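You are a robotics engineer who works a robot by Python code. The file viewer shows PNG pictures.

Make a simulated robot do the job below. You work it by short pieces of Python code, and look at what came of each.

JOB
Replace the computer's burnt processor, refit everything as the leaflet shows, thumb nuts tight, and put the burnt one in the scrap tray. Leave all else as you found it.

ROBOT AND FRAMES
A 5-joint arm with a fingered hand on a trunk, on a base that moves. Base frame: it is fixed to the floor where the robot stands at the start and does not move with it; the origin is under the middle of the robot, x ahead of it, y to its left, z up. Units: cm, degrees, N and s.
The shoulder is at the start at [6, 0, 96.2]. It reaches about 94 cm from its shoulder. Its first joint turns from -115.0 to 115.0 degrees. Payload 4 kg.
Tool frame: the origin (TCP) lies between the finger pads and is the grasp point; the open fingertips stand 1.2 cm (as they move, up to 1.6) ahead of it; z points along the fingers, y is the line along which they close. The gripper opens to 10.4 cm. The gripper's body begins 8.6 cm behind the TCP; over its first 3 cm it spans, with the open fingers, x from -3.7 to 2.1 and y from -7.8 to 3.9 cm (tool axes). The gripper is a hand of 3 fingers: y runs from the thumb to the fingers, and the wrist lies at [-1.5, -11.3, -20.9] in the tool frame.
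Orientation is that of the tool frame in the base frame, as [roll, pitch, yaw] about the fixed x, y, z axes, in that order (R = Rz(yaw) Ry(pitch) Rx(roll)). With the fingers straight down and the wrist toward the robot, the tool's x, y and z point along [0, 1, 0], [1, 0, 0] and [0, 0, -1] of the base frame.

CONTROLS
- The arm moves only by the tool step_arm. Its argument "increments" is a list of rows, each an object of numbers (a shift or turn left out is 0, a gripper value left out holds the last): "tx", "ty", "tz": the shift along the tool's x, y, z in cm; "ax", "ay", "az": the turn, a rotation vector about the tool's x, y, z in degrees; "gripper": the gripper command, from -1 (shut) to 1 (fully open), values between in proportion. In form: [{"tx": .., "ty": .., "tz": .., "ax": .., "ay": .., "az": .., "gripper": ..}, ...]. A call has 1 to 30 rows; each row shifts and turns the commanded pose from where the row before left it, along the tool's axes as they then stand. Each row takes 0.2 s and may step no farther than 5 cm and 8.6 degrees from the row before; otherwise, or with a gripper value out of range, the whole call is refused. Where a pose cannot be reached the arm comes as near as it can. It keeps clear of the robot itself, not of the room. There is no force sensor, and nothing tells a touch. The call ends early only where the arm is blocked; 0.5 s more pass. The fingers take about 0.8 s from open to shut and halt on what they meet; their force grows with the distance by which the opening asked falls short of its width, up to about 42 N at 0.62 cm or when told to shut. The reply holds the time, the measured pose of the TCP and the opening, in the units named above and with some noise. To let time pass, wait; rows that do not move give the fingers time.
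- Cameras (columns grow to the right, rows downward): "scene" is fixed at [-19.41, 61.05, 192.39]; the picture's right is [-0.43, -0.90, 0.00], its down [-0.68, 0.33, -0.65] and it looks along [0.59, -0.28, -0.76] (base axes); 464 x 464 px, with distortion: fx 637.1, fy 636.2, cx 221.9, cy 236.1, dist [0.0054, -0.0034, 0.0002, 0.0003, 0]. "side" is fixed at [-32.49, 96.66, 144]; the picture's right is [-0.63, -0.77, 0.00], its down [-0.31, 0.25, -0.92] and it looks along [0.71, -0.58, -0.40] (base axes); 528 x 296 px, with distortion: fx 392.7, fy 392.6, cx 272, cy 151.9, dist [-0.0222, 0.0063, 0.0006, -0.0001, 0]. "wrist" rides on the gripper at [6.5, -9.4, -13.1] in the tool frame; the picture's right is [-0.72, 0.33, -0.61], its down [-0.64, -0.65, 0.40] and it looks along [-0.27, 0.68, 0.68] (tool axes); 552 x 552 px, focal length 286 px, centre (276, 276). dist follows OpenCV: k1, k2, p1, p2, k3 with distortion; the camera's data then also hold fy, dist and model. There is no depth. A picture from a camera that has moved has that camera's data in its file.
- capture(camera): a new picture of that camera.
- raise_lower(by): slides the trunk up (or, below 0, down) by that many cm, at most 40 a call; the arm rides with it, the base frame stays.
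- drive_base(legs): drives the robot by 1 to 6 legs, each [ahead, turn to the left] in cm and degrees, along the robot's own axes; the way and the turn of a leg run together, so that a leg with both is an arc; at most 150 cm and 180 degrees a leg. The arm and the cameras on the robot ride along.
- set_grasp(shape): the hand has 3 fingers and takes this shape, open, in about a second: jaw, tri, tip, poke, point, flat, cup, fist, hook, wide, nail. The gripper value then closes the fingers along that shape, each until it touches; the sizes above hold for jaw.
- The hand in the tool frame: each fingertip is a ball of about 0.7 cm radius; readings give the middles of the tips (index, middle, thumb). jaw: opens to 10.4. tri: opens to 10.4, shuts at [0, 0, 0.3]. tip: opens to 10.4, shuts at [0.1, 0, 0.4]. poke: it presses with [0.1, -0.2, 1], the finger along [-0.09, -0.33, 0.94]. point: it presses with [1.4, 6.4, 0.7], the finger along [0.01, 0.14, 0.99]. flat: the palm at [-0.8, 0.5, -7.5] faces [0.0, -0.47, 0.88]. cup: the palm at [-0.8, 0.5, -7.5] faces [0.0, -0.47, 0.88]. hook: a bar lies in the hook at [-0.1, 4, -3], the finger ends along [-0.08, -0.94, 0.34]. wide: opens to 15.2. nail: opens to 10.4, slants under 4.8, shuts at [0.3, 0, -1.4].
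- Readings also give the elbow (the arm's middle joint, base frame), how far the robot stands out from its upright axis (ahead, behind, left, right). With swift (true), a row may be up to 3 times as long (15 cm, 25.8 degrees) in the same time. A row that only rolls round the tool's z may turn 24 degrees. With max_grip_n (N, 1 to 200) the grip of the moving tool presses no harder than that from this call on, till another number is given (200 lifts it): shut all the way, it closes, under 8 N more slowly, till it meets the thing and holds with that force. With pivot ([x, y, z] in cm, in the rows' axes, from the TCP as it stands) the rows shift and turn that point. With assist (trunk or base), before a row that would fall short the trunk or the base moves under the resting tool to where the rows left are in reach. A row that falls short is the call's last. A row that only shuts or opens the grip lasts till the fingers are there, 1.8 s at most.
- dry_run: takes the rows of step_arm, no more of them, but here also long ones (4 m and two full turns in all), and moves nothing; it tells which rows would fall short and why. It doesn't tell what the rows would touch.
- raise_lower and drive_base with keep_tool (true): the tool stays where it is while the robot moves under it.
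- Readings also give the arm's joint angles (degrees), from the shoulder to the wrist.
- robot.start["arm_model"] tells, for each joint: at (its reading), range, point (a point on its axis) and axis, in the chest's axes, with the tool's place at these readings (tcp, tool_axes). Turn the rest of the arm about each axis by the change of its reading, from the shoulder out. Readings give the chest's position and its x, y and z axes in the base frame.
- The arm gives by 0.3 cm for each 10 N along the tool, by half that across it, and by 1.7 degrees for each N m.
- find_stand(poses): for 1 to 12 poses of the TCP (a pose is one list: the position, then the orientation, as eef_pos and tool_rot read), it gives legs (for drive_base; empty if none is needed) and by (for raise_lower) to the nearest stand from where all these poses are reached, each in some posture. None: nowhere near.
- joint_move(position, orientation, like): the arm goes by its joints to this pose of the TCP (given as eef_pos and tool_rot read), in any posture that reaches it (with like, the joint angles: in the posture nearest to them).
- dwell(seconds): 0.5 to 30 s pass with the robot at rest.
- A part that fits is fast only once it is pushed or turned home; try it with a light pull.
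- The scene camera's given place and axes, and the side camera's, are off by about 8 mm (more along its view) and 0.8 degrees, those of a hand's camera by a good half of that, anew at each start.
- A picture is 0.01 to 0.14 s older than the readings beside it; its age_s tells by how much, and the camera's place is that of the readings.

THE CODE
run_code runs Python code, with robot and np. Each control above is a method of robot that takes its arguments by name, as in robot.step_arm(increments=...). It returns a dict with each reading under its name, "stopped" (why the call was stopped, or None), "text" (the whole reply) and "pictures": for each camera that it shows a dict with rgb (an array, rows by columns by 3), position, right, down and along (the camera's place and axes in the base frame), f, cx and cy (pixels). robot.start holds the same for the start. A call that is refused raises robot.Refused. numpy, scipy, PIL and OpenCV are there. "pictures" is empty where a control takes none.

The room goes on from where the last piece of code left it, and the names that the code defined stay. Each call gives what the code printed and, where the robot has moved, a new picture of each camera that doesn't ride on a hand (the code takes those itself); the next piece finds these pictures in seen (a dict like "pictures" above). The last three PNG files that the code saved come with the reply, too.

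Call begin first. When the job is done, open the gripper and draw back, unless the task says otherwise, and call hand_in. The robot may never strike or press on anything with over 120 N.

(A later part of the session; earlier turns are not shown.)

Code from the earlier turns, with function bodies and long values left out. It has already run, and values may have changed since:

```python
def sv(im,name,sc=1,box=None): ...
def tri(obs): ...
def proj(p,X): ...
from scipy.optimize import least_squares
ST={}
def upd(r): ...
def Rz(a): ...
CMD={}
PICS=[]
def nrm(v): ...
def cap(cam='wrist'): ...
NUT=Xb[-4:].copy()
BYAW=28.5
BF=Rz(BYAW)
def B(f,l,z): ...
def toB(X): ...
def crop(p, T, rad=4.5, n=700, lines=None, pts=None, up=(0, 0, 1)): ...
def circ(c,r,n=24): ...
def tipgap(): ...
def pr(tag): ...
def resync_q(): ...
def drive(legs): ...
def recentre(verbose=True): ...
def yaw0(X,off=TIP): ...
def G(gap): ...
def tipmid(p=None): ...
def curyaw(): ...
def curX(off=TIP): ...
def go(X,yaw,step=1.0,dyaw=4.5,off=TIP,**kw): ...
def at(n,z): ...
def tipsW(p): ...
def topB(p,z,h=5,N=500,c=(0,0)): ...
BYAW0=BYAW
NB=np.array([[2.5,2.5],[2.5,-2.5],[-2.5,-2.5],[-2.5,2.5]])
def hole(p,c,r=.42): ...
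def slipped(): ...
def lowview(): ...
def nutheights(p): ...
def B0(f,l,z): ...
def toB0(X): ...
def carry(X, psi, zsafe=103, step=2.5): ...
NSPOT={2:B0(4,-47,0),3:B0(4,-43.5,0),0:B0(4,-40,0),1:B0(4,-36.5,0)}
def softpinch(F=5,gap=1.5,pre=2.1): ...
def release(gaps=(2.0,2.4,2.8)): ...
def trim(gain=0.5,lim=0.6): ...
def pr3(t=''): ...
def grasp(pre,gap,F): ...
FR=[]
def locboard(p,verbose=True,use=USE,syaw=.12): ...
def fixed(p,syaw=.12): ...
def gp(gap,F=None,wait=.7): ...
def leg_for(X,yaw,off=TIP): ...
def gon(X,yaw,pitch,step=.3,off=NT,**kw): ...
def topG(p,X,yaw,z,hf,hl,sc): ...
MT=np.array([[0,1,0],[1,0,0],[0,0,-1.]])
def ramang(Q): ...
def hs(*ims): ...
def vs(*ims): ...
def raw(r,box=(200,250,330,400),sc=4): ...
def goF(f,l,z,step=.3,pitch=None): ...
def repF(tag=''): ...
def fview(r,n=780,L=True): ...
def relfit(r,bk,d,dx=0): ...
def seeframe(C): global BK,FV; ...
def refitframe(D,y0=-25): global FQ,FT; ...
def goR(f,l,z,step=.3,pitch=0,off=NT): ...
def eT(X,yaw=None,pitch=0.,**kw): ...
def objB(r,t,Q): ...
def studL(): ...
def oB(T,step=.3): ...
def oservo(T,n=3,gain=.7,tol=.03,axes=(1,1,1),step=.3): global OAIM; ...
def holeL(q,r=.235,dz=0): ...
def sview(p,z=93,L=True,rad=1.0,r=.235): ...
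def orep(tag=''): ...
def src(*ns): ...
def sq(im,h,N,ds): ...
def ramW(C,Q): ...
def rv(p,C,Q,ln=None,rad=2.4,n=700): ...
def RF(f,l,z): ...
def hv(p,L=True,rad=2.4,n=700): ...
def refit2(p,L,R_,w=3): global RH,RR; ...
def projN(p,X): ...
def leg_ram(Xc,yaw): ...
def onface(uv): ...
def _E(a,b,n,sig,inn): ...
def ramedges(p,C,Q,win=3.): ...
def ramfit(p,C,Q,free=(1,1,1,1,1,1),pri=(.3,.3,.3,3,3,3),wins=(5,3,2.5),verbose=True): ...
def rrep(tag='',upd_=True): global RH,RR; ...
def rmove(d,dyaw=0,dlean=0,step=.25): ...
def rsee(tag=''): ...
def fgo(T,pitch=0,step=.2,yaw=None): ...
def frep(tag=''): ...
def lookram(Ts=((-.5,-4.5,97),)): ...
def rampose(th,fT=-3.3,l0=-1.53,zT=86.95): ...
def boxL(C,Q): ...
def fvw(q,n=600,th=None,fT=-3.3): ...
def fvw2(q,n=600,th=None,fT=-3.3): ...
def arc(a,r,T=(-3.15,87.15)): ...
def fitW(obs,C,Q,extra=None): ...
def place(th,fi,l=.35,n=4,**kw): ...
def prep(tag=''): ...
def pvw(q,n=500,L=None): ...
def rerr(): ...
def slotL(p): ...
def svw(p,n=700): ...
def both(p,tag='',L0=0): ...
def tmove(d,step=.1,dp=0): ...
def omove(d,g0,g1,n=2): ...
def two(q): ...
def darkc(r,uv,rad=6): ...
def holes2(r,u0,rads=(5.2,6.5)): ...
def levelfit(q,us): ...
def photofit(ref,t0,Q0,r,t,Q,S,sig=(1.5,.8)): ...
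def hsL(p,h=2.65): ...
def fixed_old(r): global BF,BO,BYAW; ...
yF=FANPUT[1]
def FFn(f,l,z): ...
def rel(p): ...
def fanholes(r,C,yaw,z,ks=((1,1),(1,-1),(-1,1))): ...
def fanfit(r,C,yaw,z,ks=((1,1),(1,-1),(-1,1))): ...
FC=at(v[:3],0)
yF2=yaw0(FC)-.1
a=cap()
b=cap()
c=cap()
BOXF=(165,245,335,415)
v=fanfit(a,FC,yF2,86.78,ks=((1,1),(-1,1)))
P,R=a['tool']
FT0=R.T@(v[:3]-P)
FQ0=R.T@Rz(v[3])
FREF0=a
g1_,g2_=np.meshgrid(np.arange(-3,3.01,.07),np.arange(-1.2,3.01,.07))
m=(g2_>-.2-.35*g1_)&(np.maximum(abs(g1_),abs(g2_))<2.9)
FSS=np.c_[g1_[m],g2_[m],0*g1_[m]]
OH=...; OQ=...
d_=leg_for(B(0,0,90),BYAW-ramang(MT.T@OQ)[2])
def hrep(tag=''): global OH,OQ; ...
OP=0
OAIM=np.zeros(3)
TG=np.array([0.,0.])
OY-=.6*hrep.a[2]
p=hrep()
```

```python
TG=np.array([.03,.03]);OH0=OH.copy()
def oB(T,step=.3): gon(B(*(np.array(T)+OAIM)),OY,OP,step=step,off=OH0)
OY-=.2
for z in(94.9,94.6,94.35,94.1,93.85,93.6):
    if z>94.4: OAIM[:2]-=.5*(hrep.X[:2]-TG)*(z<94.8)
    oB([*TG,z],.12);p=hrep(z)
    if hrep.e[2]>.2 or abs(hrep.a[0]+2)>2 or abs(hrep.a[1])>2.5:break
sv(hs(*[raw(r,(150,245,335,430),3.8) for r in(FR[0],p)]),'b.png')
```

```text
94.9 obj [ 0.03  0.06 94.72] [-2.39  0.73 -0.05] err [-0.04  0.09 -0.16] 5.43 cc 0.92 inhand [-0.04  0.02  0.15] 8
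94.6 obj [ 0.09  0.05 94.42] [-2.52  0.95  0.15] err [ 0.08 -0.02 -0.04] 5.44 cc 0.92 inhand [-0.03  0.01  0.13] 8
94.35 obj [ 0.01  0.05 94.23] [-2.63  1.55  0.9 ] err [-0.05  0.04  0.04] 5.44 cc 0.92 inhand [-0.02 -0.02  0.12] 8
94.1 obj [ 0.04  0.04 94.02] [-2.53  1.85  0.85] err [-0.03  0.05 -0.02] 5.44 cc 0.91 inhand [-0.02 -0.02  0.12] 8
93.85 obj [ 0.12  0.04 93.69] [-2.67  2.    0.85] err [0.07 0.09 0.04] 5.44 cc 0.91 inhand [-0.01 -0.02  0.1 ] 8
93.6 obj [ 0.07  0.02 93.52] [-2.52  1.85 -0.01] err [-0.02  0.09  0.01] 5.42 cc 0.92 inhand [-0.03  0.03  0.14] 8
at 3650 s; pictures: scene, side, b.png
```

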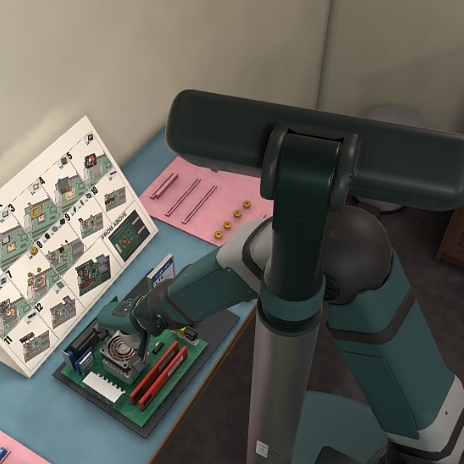

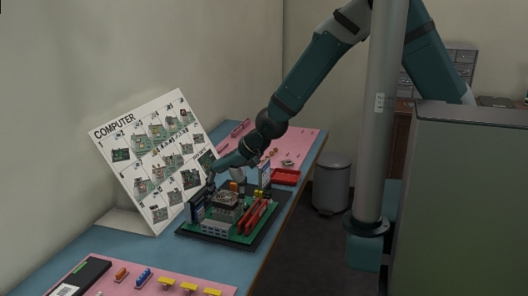

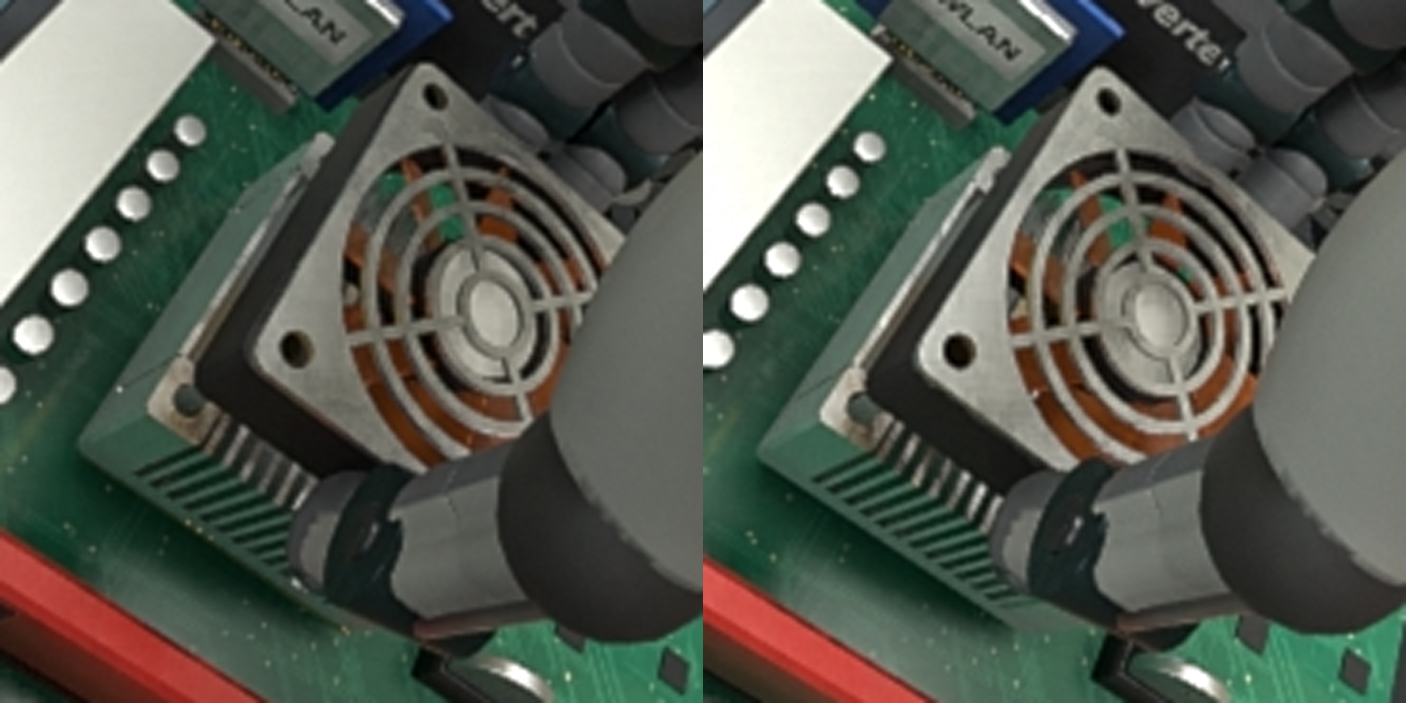

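```python
for z in(93.4,93.2,93.0,92.85,92.7,92.5):
    oB([*TG,z],.1);p=hrep(z)
    if hrep.e[2]>.2 or abs(hrep.a[0]+2)>2.5 or abs(hrep.a[1]-1)>2.5 or photofit.cc<.8:break
sv(raw(p,(150,245,335,430),5),'b.png')
```

```text
93.4 obj [ 0.05  0.05 93.26] [-2.41  1.33  0.14] err [ 0.02  0.04 -0.04] 5.42 cc 0.92 inhand [-0.03  0.04  0.15] 8
93.2 obj [ 0.06  0.08 93.12] [-2.38  1.26  0.99] err [-0.05  0.07  0.01] 5.42 cc 0.91 inhand [-0.01 -0.01  0.13] 8
93.0 obj [ 0.07  0.05 92.89] [-2.28  1.83  0.8 ] err [0.02 0.06 0.04] 5.42 cc 0.9 inhand [-0.03 -0.    0.14] 8
92.85 obj [ 0.06  0.02 92.74] [-2.26  1.69  0.75] err [ 0.03 -0.01 -0.01] 5.42 cc 0.89 inhand [-0.03  0.    0.15] 8
92.7 obj [ 0.08  0.04 92.64] [-2.43  2.34  0.28] err [-0.02 -0.05  0.  ] 5.44 cc 0.89 inhand [-0.04  0.03  0.19] 8
92.5 obj [ 0.02  0.1  92.53] [-2.33  0.98  0.32] err [-0.01  0.04  0.01] 5.44 cc 0.86 inhand [-0.06  0.05  0.23] 8
at 3655 s; pictures: scene, side, b.png
```

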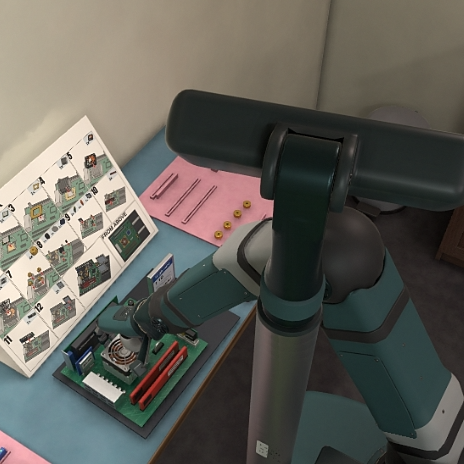

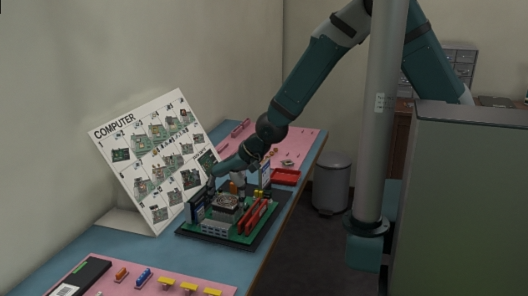

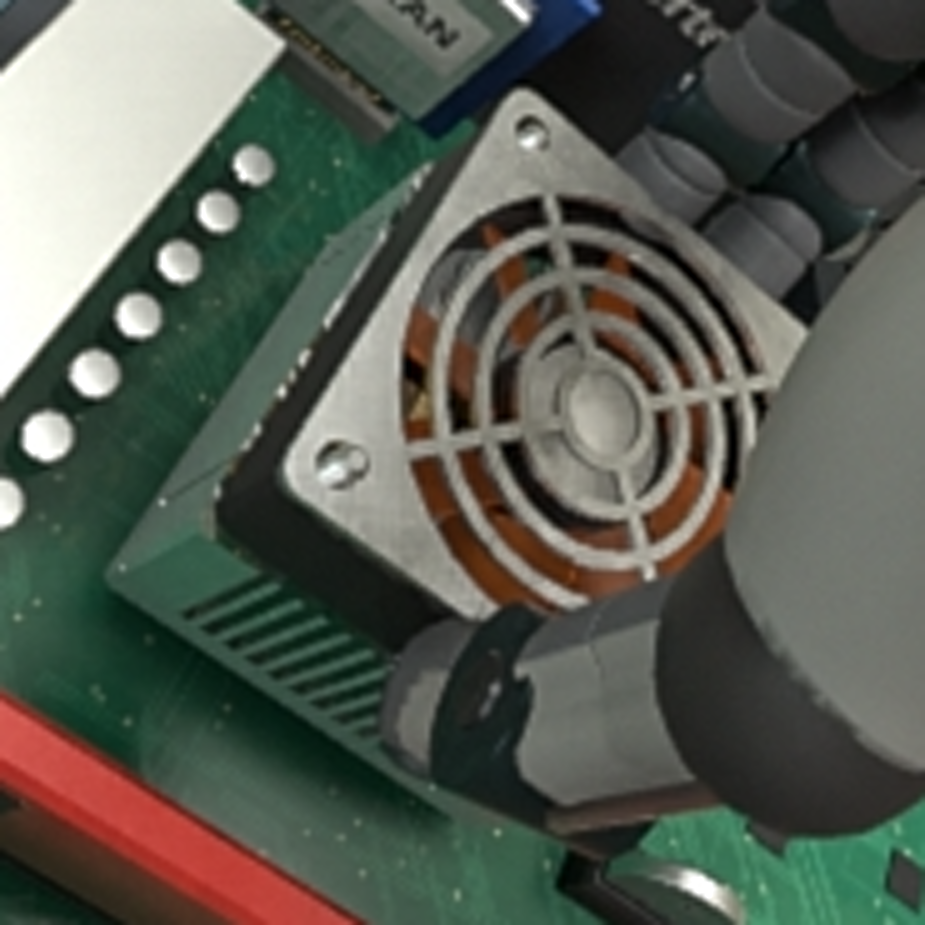

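```python
V=[]
for z in(92.3,92.1,91.95,91.8,91.7):
    oB([*TG,z],.1);p=hrep(z);V.append(p)
    if hrep.e[2]>.17 or abs(hrep.a[0]+2)>3 or abs(hrep.a[1]-1)>4:break
sv(hs(*[raw(r,(150,245,335,430),3.8) for r in(V[0],p)]),'b.png')
```

```text
92.3 obj [ 0.   0.1 92.3] [-1.76  1.31  0.42] err [-0.02  0.04 -0.03] 5.44 cc 0.83 inhand [-0.1   0.07  0.27] 8
92.1 obj [ 0.02  0.11 92.24] [-1.4   0.71  0.25] err [0.02 0.03 0.14] 5.44 cc 0.83 inhand [-0.12  0.08  0.29] 8
91.95 obj [ 0.    0.12 92.24] [-1.08  0.68  0.23] err [0.03 0.03 0.25] 5.47 cc 0.84 inhand [-0.14  0.09  0.32] 8
at 3656 s; pictures: scene, side, b.png
```

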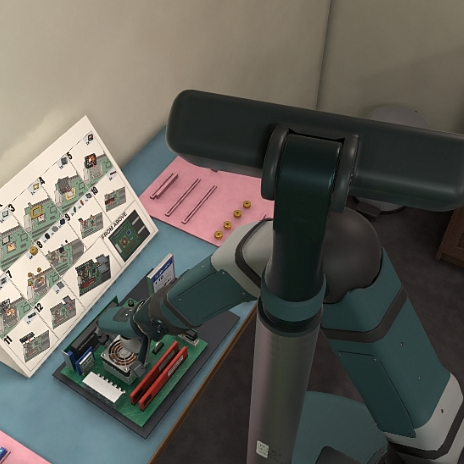

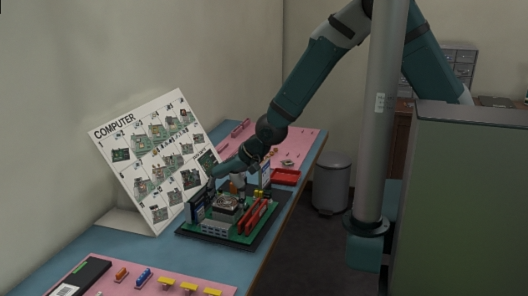

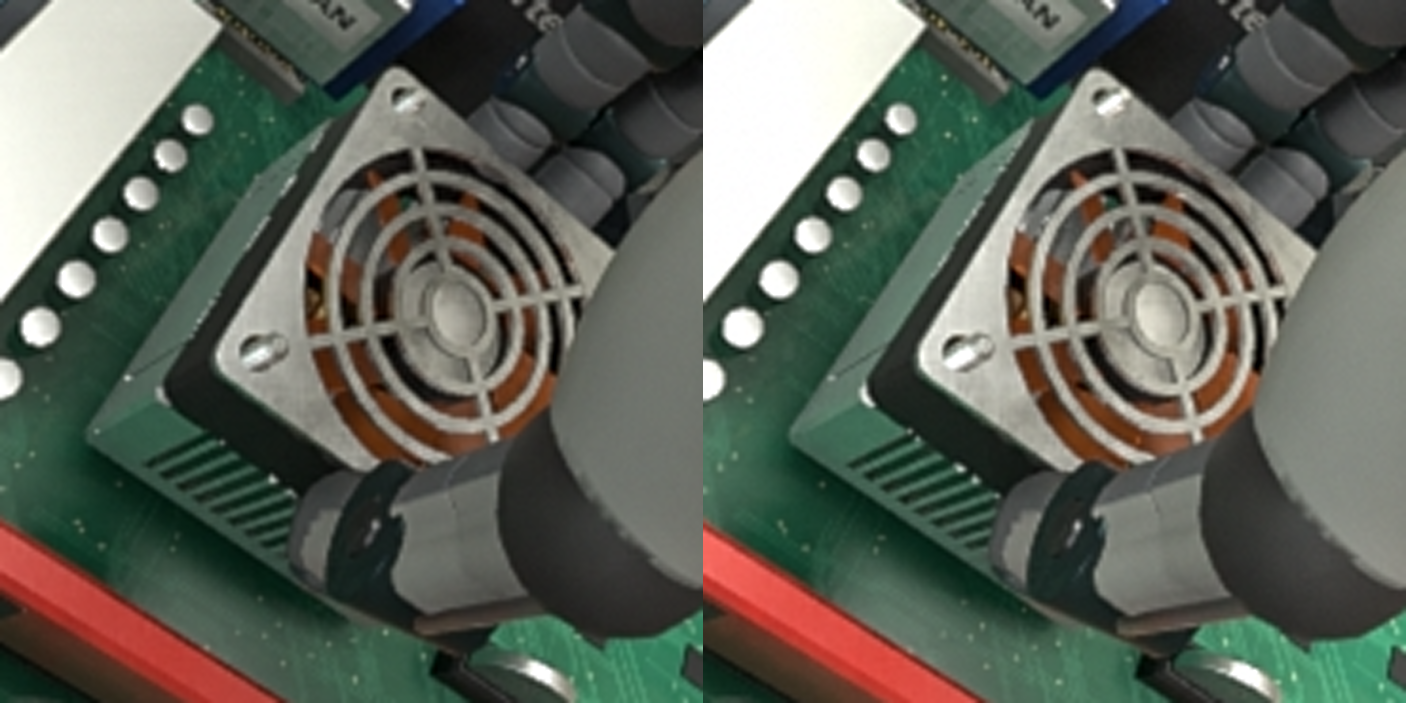

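```python
oB([*TG,92.1],.1)
upd(robot.step_arm(increments=[{'gripper':G(g)} for g in(6.1,6.6,7.2)]+[{},{}]));upd(robot.dwell(seconds=.5));a=cap()
go(B(0,0,93.5),BYAW,step=.5);go(B(0,0,96),BYAW,step=1);upd(robot.dwell(seconds=.5));b=cap()
go(B(-2.5,-5,100),yaw0(B(-2.5,-5,100)),step=1.5);upd(robot.dwell(seconds=.5));c=cap()
FANDONE=[a,b,c]
j_=[i for i,r in enumerate(PICS) if r is FR[0]][0]
print([(k,toB(PICS[k]['tool'][0]).round(1)) for k in range(j_-12,j_)])
sv(vs(hs(crop(fixed_old(PICS[j_-3]),B(0,0,91),5,600),crop(fixed(a),B(0,0,91),5,600)),hs(topB(fixed_old(PICS[j_-5]),91.8,4,600),topB(fixed(b),91.8,4,600))),'a.png');sv(topB(fixed(c),91.8,4,700),'b.png')
```

```text
[(400, array([  4.7, -36.1,  86.8])), (401, array([  4.6, -36.1,  86.8])), (402, array([  4.6, -36. ,  89.8])), (403, array([ -1.7,  -4.9, 100.2])), (404, array([ -1.7,  -4.9, 100.2])), (405, array([ -1.9,  -5.1, 100.1])), (406, array([-4.7, -5.2, 96.6])), (407, array([ 0.5, -0.1, 96.2])), (408, array([ 0.4, -0.1, 93.7])), (409, array([ 0.4,  0.2, 91.3])), (410, array([ 0.4,  0.2, 91.3])), (411, array([ 0.5,  0.1, 92. ]))]
at 3664 s; pictures: scene, side, a.png, b.png
```

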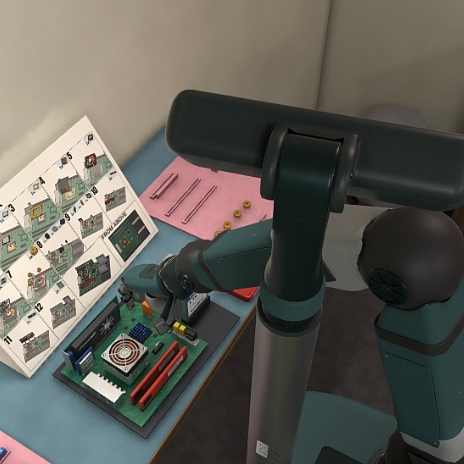

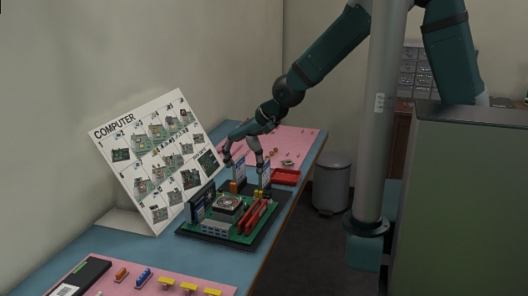

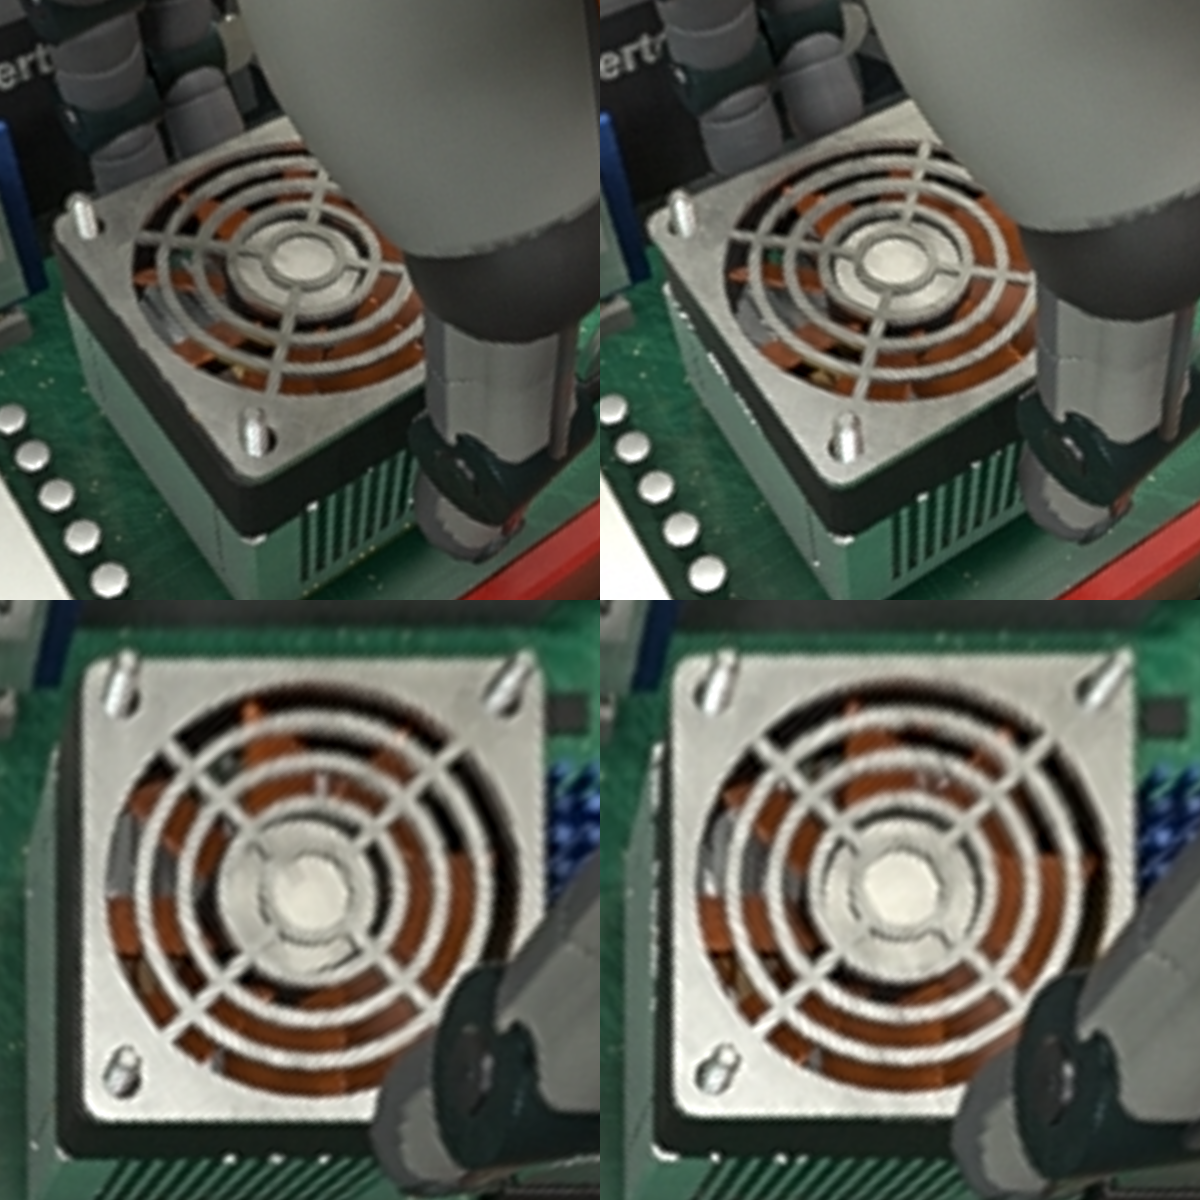

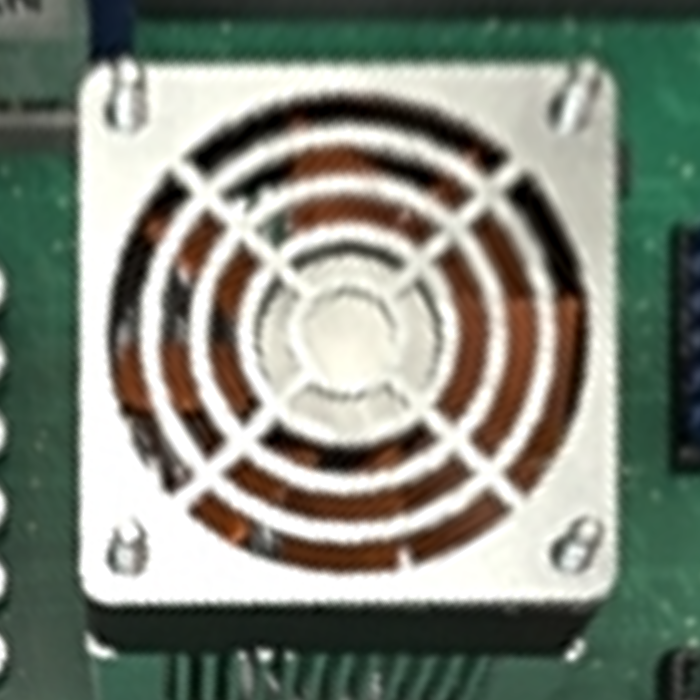

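```python
upd(robot.set_grasp(shape='tip'));gp(2.9,8);pr3()
N3=NSPOT[0]
carry(at(N3,93),0,zsafe=101);a,dp=trim(.7,1.2);print(dp,yaw0(N3));upd(robot.dwell(seconds=.5));a=cap()
X=at(B0(6,-46,0),95);go(X,yaw0(X),step=1.5);upd(robot.dwell(seconds=.5));b=cap()
sv(vs(*[topG(p,B0(4,-41.5,0),BYAW0,86.85,2,8,85) for p in(a,b)]),'a.png');sv(a['rgb'],'b.png',1.6)
```

```text
 3.12 3.09 [[0.09, 2.17, 0.45], [-0.91, -0.38, -4.72], [0.03, -2.32, 0.29]] 3668.0
[-0.13  0.   -0.02] -2.8746628399209633
at 3675 s; pictures: scene, side, a.png, b.png
```

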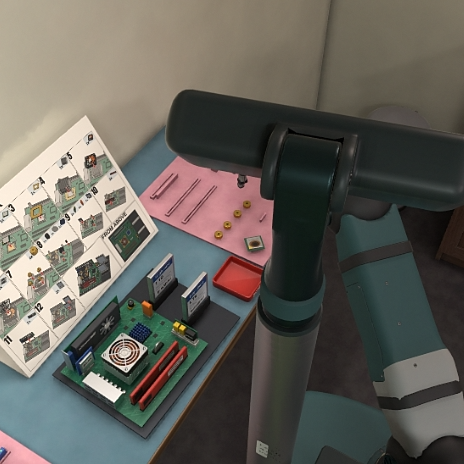

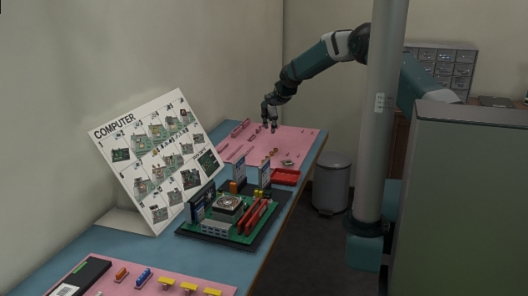

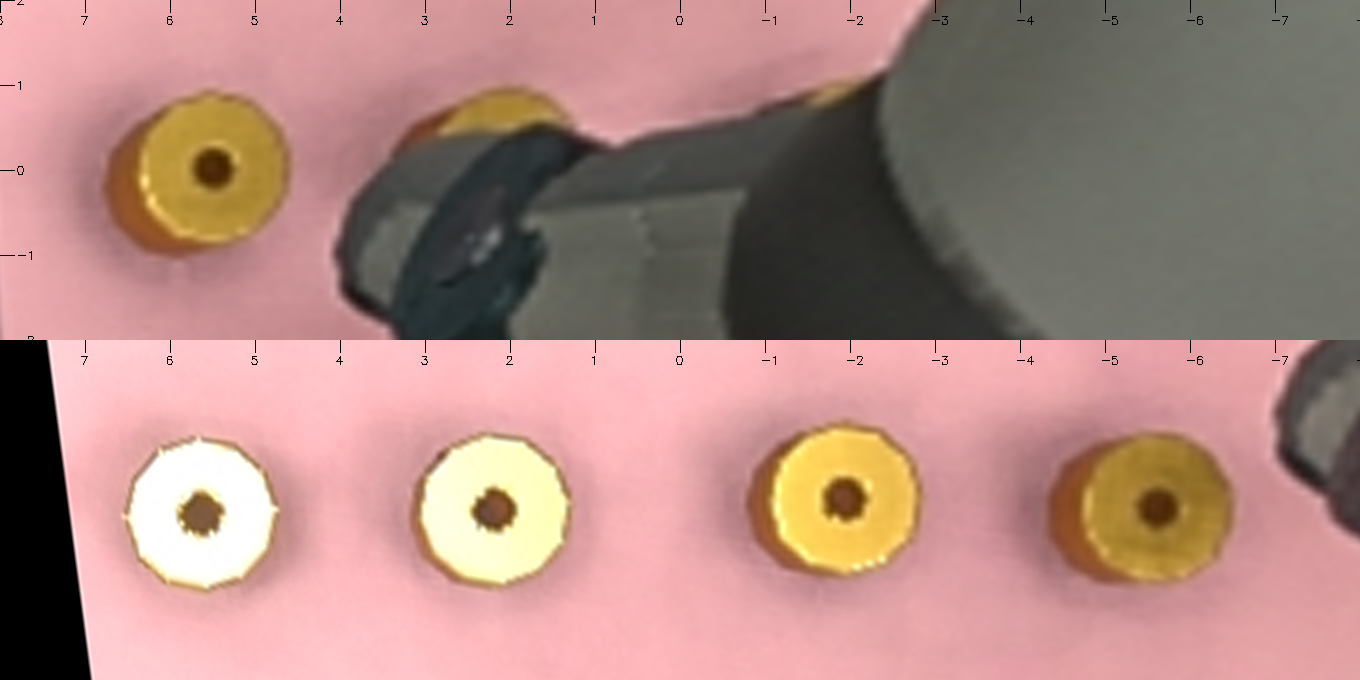

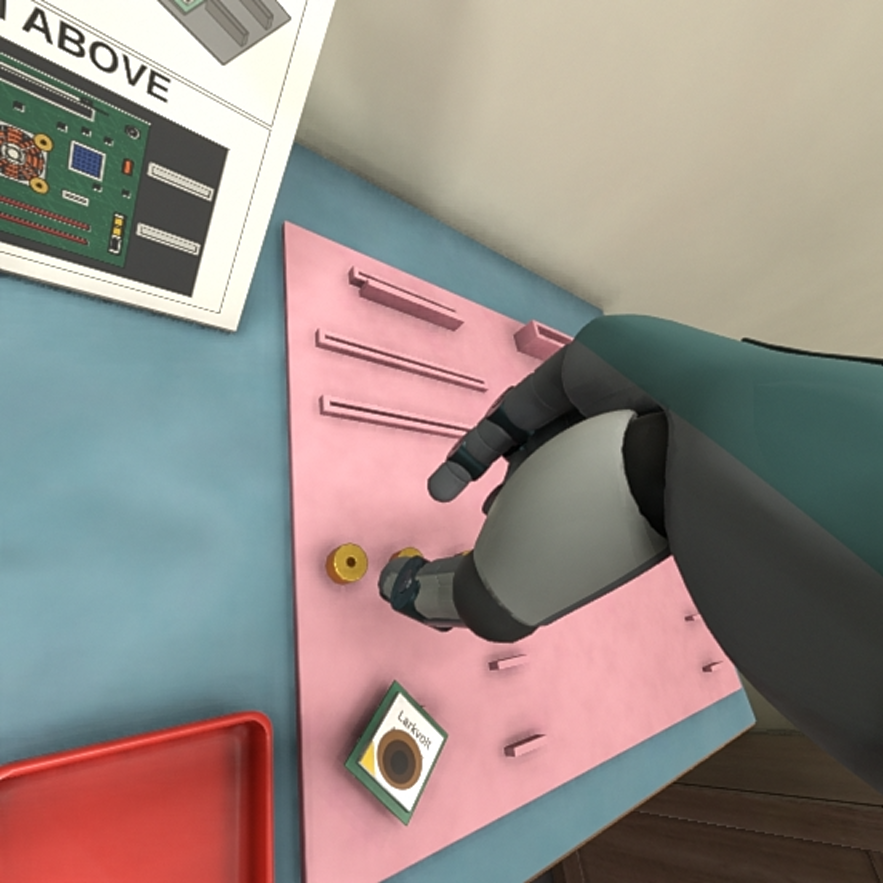

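```python
NM={i:hole(b,at(NSPOT[i],86.87),.5) for i in range(4)};print({i:toB0(v) for i,v in NM.items()})
def nutring(c): return [circ(c,.88),circ(c,.23)]
def tiprel(p,c): Rr=Rz(curyaw());return np.round([(t-c)@Rr for t in tipsW(p)[::2]],2).tolist()
def picknut(i):
    c=NM[i].copy();y=yaw0(c)
    go(at(c,90),y,step=1.2);trim(.7,1);go(at(c,88.2),y,step=.6);trim(.6);upd(robot.dwell(seconds=.5));p=cap();c=hole(p,c,.45);print('shift',c-NM[i])
    aim=np.zeros(3)
    for z in(87.2,86.45,86.45):
        go(at(c,z)+aim,y,step=.3);upd(robot.dwell(seconds=.5));p=cap();c2=hole(p,c,.45);e=tipmid(p)-at(c2,z);print(z,tiprel(p,c2),c2-c);aim-=.7*np.r_[e[:2],0]
        if z<87 and np.linalg.norm(e[:2])<.06:break
    picknut.a=p;picknut.c=c2;return p
p=picknut(0)
sv(crop(p,picknut.c,2.8,700,lines=nutring(picknut.c),pts=tipsW(p)[::2]),'a.png')
```

```text
{0: array([  3.94, -35.87,  86.87]), 1: array([  3.99, -39.31,  86.87]), 2: array([  4.02, -47.12,  86.87]), 3: array([  4.12, -43.44,  86.87])}
shift [0.06 0.01 0.  ]
87.2 [[2.26, 0.18, 0.2], [-2.23, 0.13, 0.36]] [ 0.02 -0.04  0.  ]
86.45 [[2.12, -0.02, -0.36], [-2.31, 0.0, -0.29]] [ 0.09 -0.09  0.  ]
86.45 [[2.04, -0.07, -0.26], [-2.24, -0.0, -0.21]] [ 0.14 -0.09  0.  ]
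at 3683 s; pictures: scene, side, a.png
```

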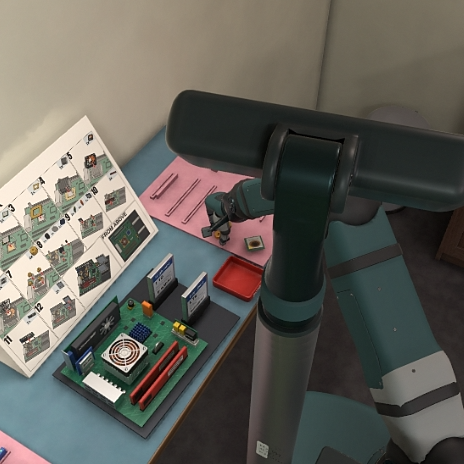

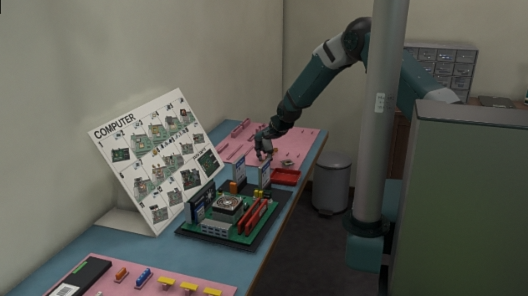

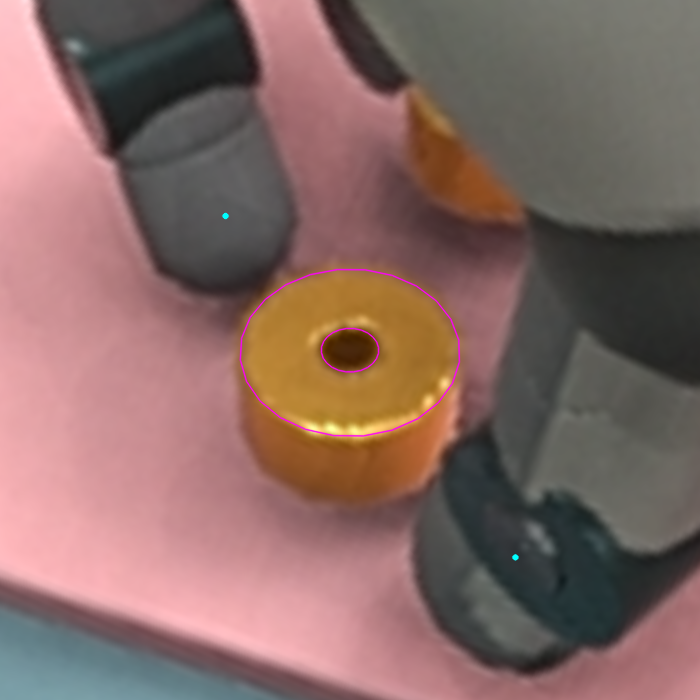

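```python
obs=[(r,*proj(r,hole(r,NM[0],.45))) for r in [b]+PICS[-4:]];print(tri(obs))
y=curyaw();go(curX()+Rz(y)@[0,.08,-.05],y,step=.1);softpinch(8,1.35);assert not slipped()
a=cap();eT(curX()+[0,0,2],y,vup=.25);upd(robot.dwell(seconds=1));p=cap();pr('up')
def nutinhand(p,h=.45):
    P,R=p['tool'];m=tipmid(p);c=hole(p,m+[0,0,h],.45)
    # slide along the ray until it lies midway between the fingertips
    d=nrm(c-p['position']);c=c+d*((m-c)@R[:,1])/(d@R[:,1]);t=R.T@(c-P);print('nut top centre in hand',MT.T@t,'above tips',round((c-m)[2],2));return t,c
for r in(a,p):t,c=nutinhand(r)
sv(hs(*[crop(r,tipmid(r)+[0,0,.3],2.4,600,lines=nutring(nutinhand(r)[1]),pts=tipsW(r)[::2]) for r in(a,p)]),'a.png')
```

```text
(array([62.61, 21.65, 87.04]), [0.03287916181473065, 0.058711305590888725, 0.03217604251381914, 0.026989109427554992, 0.06496220351140039])
pinch 2.03 1.31 [0.13, 1.3, 0.3] [-0.02, -1.41, 0.15] 3686.6
up 1.99 1.31 [0.13, 1.3, 0.3] [-0.02, -1.41, 0.15] 3689.7
nut top centre in hand [-0.05  0.06  0.31] above tips 0.53
nut top centre in hand [-0.05  0.05  0.3 ] above tips 0.52
nut top centre in hand [-0.05  0.06  0.31] above tips 0.53
nut top centre in hand [-0.05  0.05  0.3 ] above tips 0.52
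at 3690 s; pictures: scene, side, a.png
```

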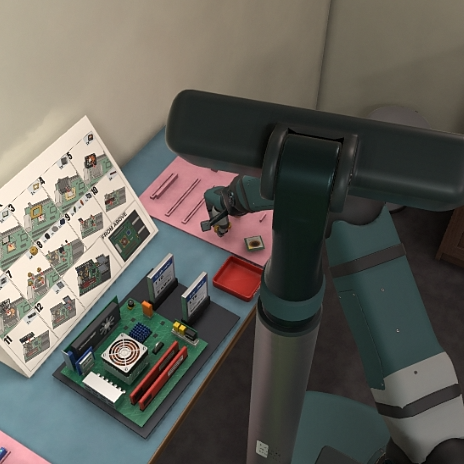

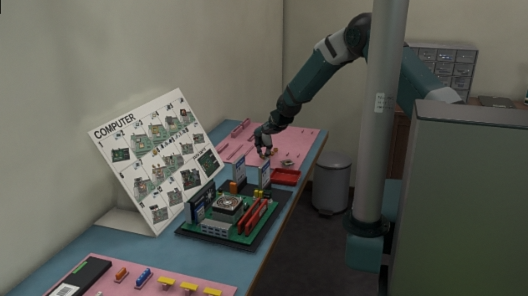

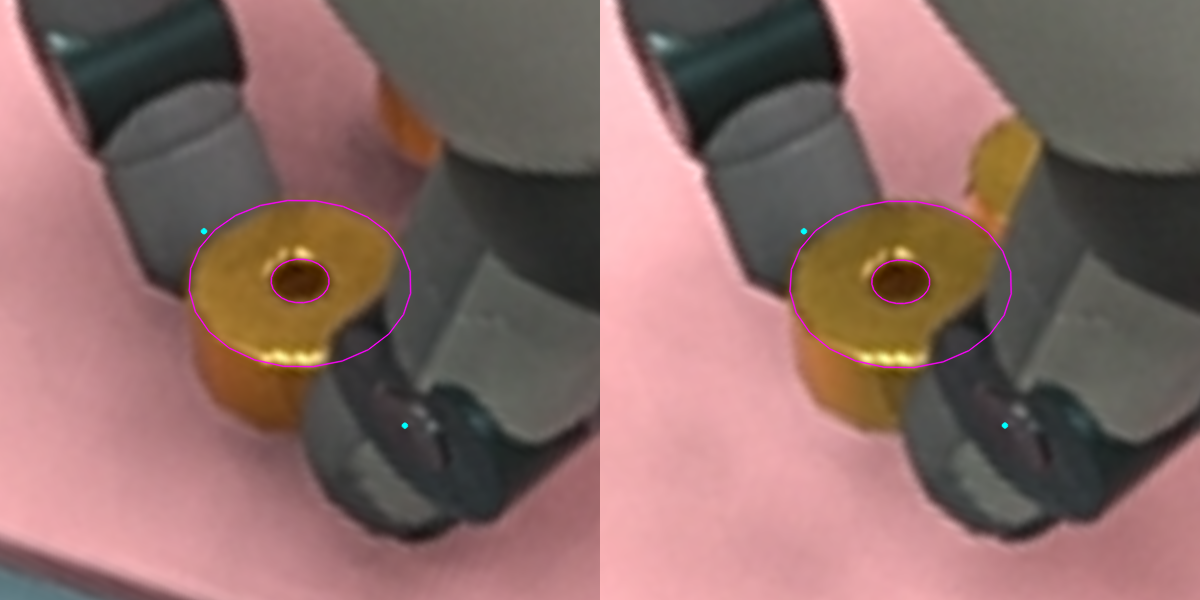

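```python
NAIM=np.zeros(3);NH=t
def ngo(T,psi=0,step=.3):
    X=B(*(np.array(T)+NAIM));go(X,yaw0(X,NH)+psi,step=step,off=NH)
def nrep(tag=''):
    global NH
    p=cap();P,R=p['tool'];m=tipmid(p);c=hole(p,P+R@NH,.42);d=nrm(c-p['position']);c=c+d*((P+R@NH-c)@R[:,2])/(d@R[:,2]);t=R.T@(c-P)
    q=fixed(p);nrep.X=toB(q['tool'][0]+q['tool'][1]@t);nrep.e=(P-CMD['p'])@BF
    print(tag,'nut top',nrep.X,'inhand',MT.T@t,'err',nrep.e,'gap',tipgap(),'n',locboard(p,False)[1]);return q
def nvw(q,i,n=500): 
    return crop(q,B(*NB[i],93.3),2.2,n,lines=[[B(*NB[i],91.85),B(*NB[i],92.8)],circ(B(*nrep.X)-[0,0,1.4],.23),circ(B(*nrep.X),.88)])
def overstud(i):
    global NAIM
    carry(B(*NB[i],97),0,zsafe=100.5,step=1.8);assert not slipped()
    NAIM=np.zeros(3);ngo([*NB[i],96],step=.5);trim(.7,1);V=[]
    for z in(95.4,94.9,94.55):
        ngo([*NB[i],z],step=.2);upd(robot.dwell(seconds=.5));q=nrep(z);V.append(nvw(q,i));NAIM[:2]-=.7*(nrep.X[:2]-NB[i])
    return V
eT(at(curX(),92),curyaw(),vup=.6)
V=overstud(0);sv(hs(*V),'a.png')
```

```text
95.4 nut top [ 2.46  2.49 95.22] inhand [-0.13  0.14  0.3 ] err [ 0.   -0.05 -0.  ] gap 1.28 n 10
94.9 nut top [ 2.38  2.5  94.66] inhand [-0.13  0.11  0.3 ] err [-0.01 -0.04 -0.12] gap 1.31 n 10
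94.55 nut top [ 2.61  2.51 94.24] inhand [-0.13  0.11  0.3 ] err [ 0.1  -0.02 -0.09] gap 1.31 n 10
at 3703 s; pictures: scene, side, a.png
```

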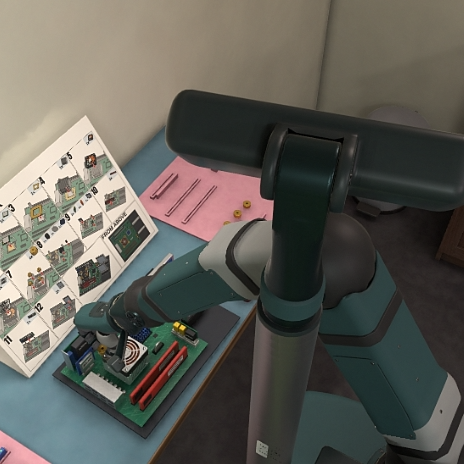

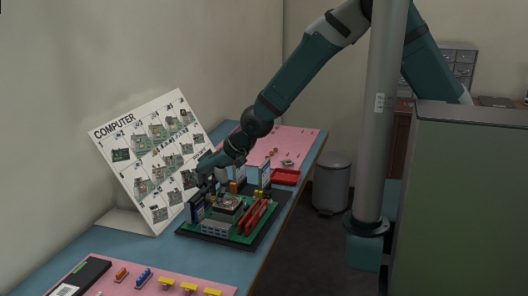

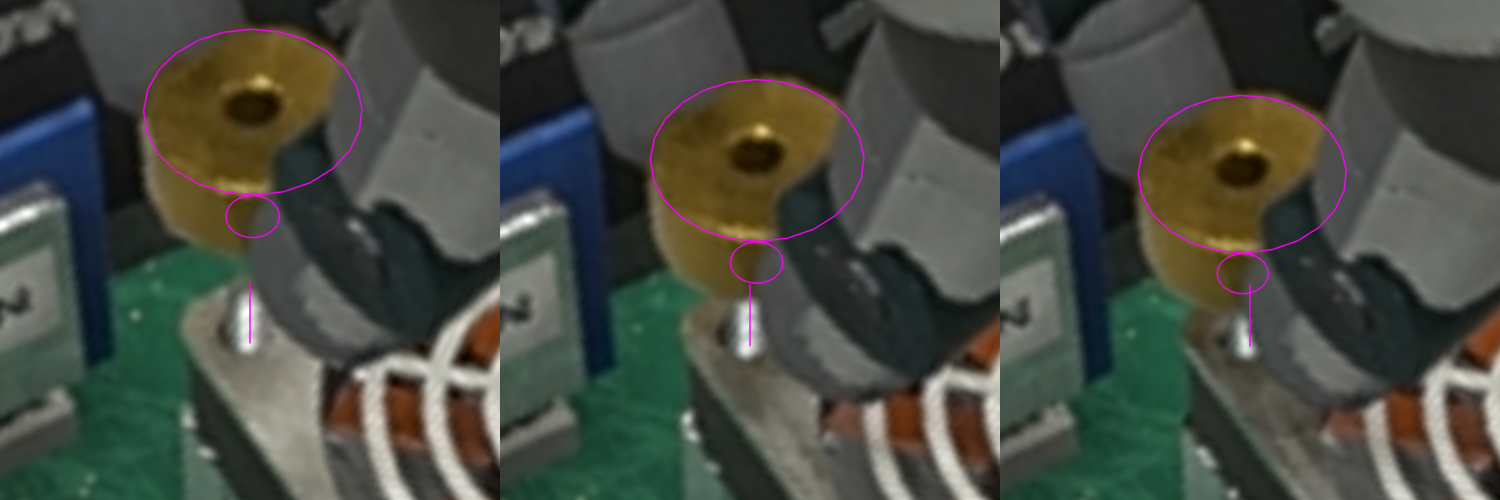

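```python
def nrep(tag=''):
    p=cap();P,R=p['tool'];c=hole(p,P+R@NH,.33);d=nrm(c-p['position']);c=c+d*((P+R@NH-c)@R[:,2])/(d@R[:,2]);t=R.T@(c-P)
    q=fixed(p);nrep.X=toB(q['tool'][0]+q['tool'][1]@NH);nrep.e=(P-CMD['p'])@BF;nrep.d=MT.T@(t-NH)
    print(tag,'nut top',nrep.X,'hole shift',nrep.d[:2],'err',nrep.e,'gap',tipgap(),'n',locboard(p,False)[1]);return q
def onstud(i,zs=(94.3,94.1,93.95,93.8,93.68)):
    V=[];e0=None
    for z in zs:
        ngo([*NB[i],z],step=.1);upd(robot.dwell(seconds=.5));q=nrep(z);V.append(nvw(q,i,380))
        e0=nrep.e[2] if e0 is None else e0
        if nrep.e[2]-min(e0,.05)>.17 or np.linalg.norm(nrep.d)>.2:break
    return V
NAIM[:2]+=[-.04,.04];ngo([*NB[0],94.55],step=.1);upd(robot.dwell(seconds=.5));q=nrep()
if np.linalg.norm(nrep.X[:2]-NB[0])<.12: V=onstud(0);sv(hs(*V[-4:]),'a.png')
```

```text
nut top [ 2.52  2.48 94.31] hole shift [-0.15  0.  ] err [ 0.03  0.04 -0.1 ] gap 1.18 n 10
94.3 nut top [ 2.47  2.43 94.14] hole shift [-0.11  0.02] err [-0.01 -0.09  0.05] gap 1.13 n 10
94.1 nut top [ 2.51  2.44 93.89] hole shift [-0.1  0. ] err [ 0.04 -0.07 -0.02] gap 1.21 n 10
93.95 nut top [ 2.56  2.48 93.67] hole shift [-0.14  0.08] err [ 0.06  0.02 -0.11] gap 1.23 n 10
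93.8 nut top [ 2.51  2.47 93.59] hole shift [-0.04  0.06] err [ 0.03 -0.03  0.02] gap 1.22 n 10
93.68 nut top [ 2.51  2.48 93.56] hole shift [-0.02  0.04] err [0.03 0.01 0.1 ] gap 1.24 n 10
at 3711 s; pictures: scene, side, a.png
```

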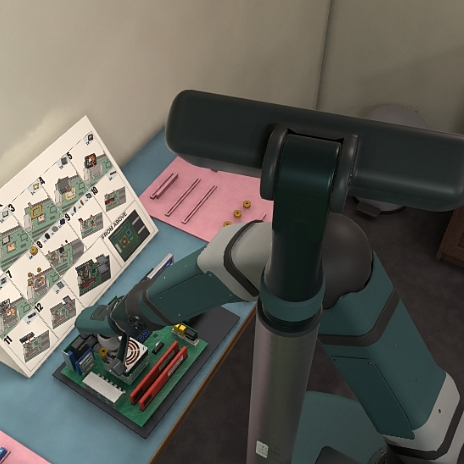

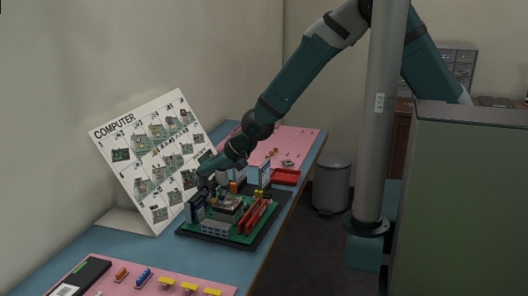

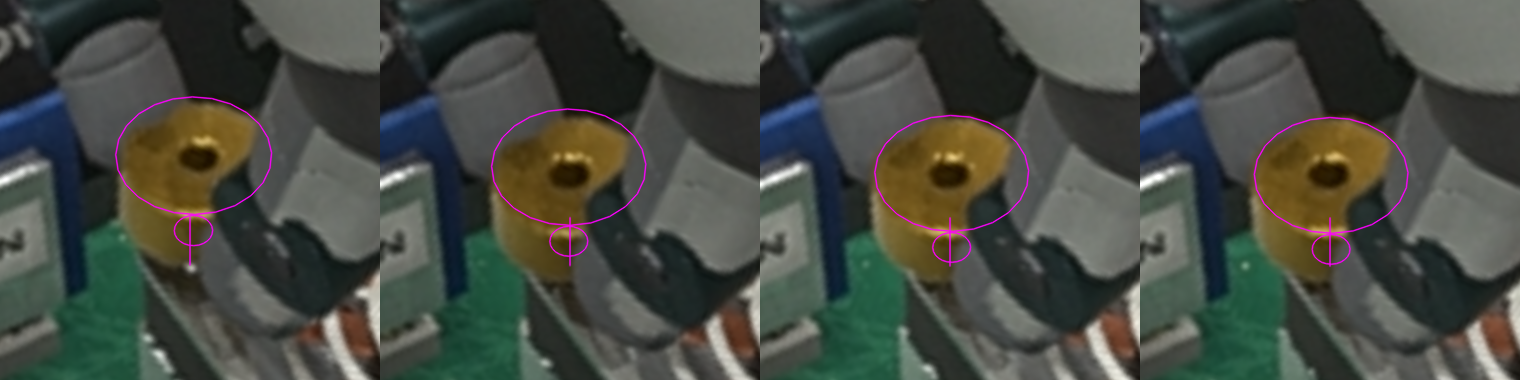

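```python
xs=np.array([locboard(r,False)[0] for r in PICS[-7:]]);print(np.round(xs[:,:3]@BF,2).tolist());SHF=xs.mean(0)[:3]
ngo([*NB[0],93.72],-12,step=.1);pr('turned');q=nrep()
release((1.9,2.3,2.7));a=fixed(cap())
go(at(curX(),95.5),curyaw(),step=.4);go(B(-2.5,-5,100),yaw0(NUT[2]),step=1.5);p=lowview();upd(robot.dwell(seconds=.5));p=cap();print(nutheights(p),locboard(p,False))
sv(hs(crop(a,B(2.5,2.5,93.3),2.2,600),crop(p,B(2.5,2.5,92.8),2.2,600,lines=[circ(NUT[0],.88)])),'a.png');sv(p['rgb'],'b.png',1.5)
```

```text
[[0.02, 0.03, 0.21], [0.01, 0.1, 0.14], [0.01, 0.01, 0.22], [0.01, 0.02, 0.19], [-0.0, 0.08, 0.17], [0.01, 0.04, 0.23], [0.01, 0.07, 0.21]]
turned 1.25 1.16 [-0.01, 1.28, 0.41] [-0.01, -1.28, 0.26] 3711.8
 nut top [ 2.5   2.44 93.66] hole shift [-0.08  0.11] err [ 0.   -0.05  0.07] gap 1.16 n 9
[-0.21  0.09  0.14 -0.06] (array([0.03, 0.09, 0.  , 0.04]), 7)
at 3721 s; pictures: scene, side, a.png, b.png
```

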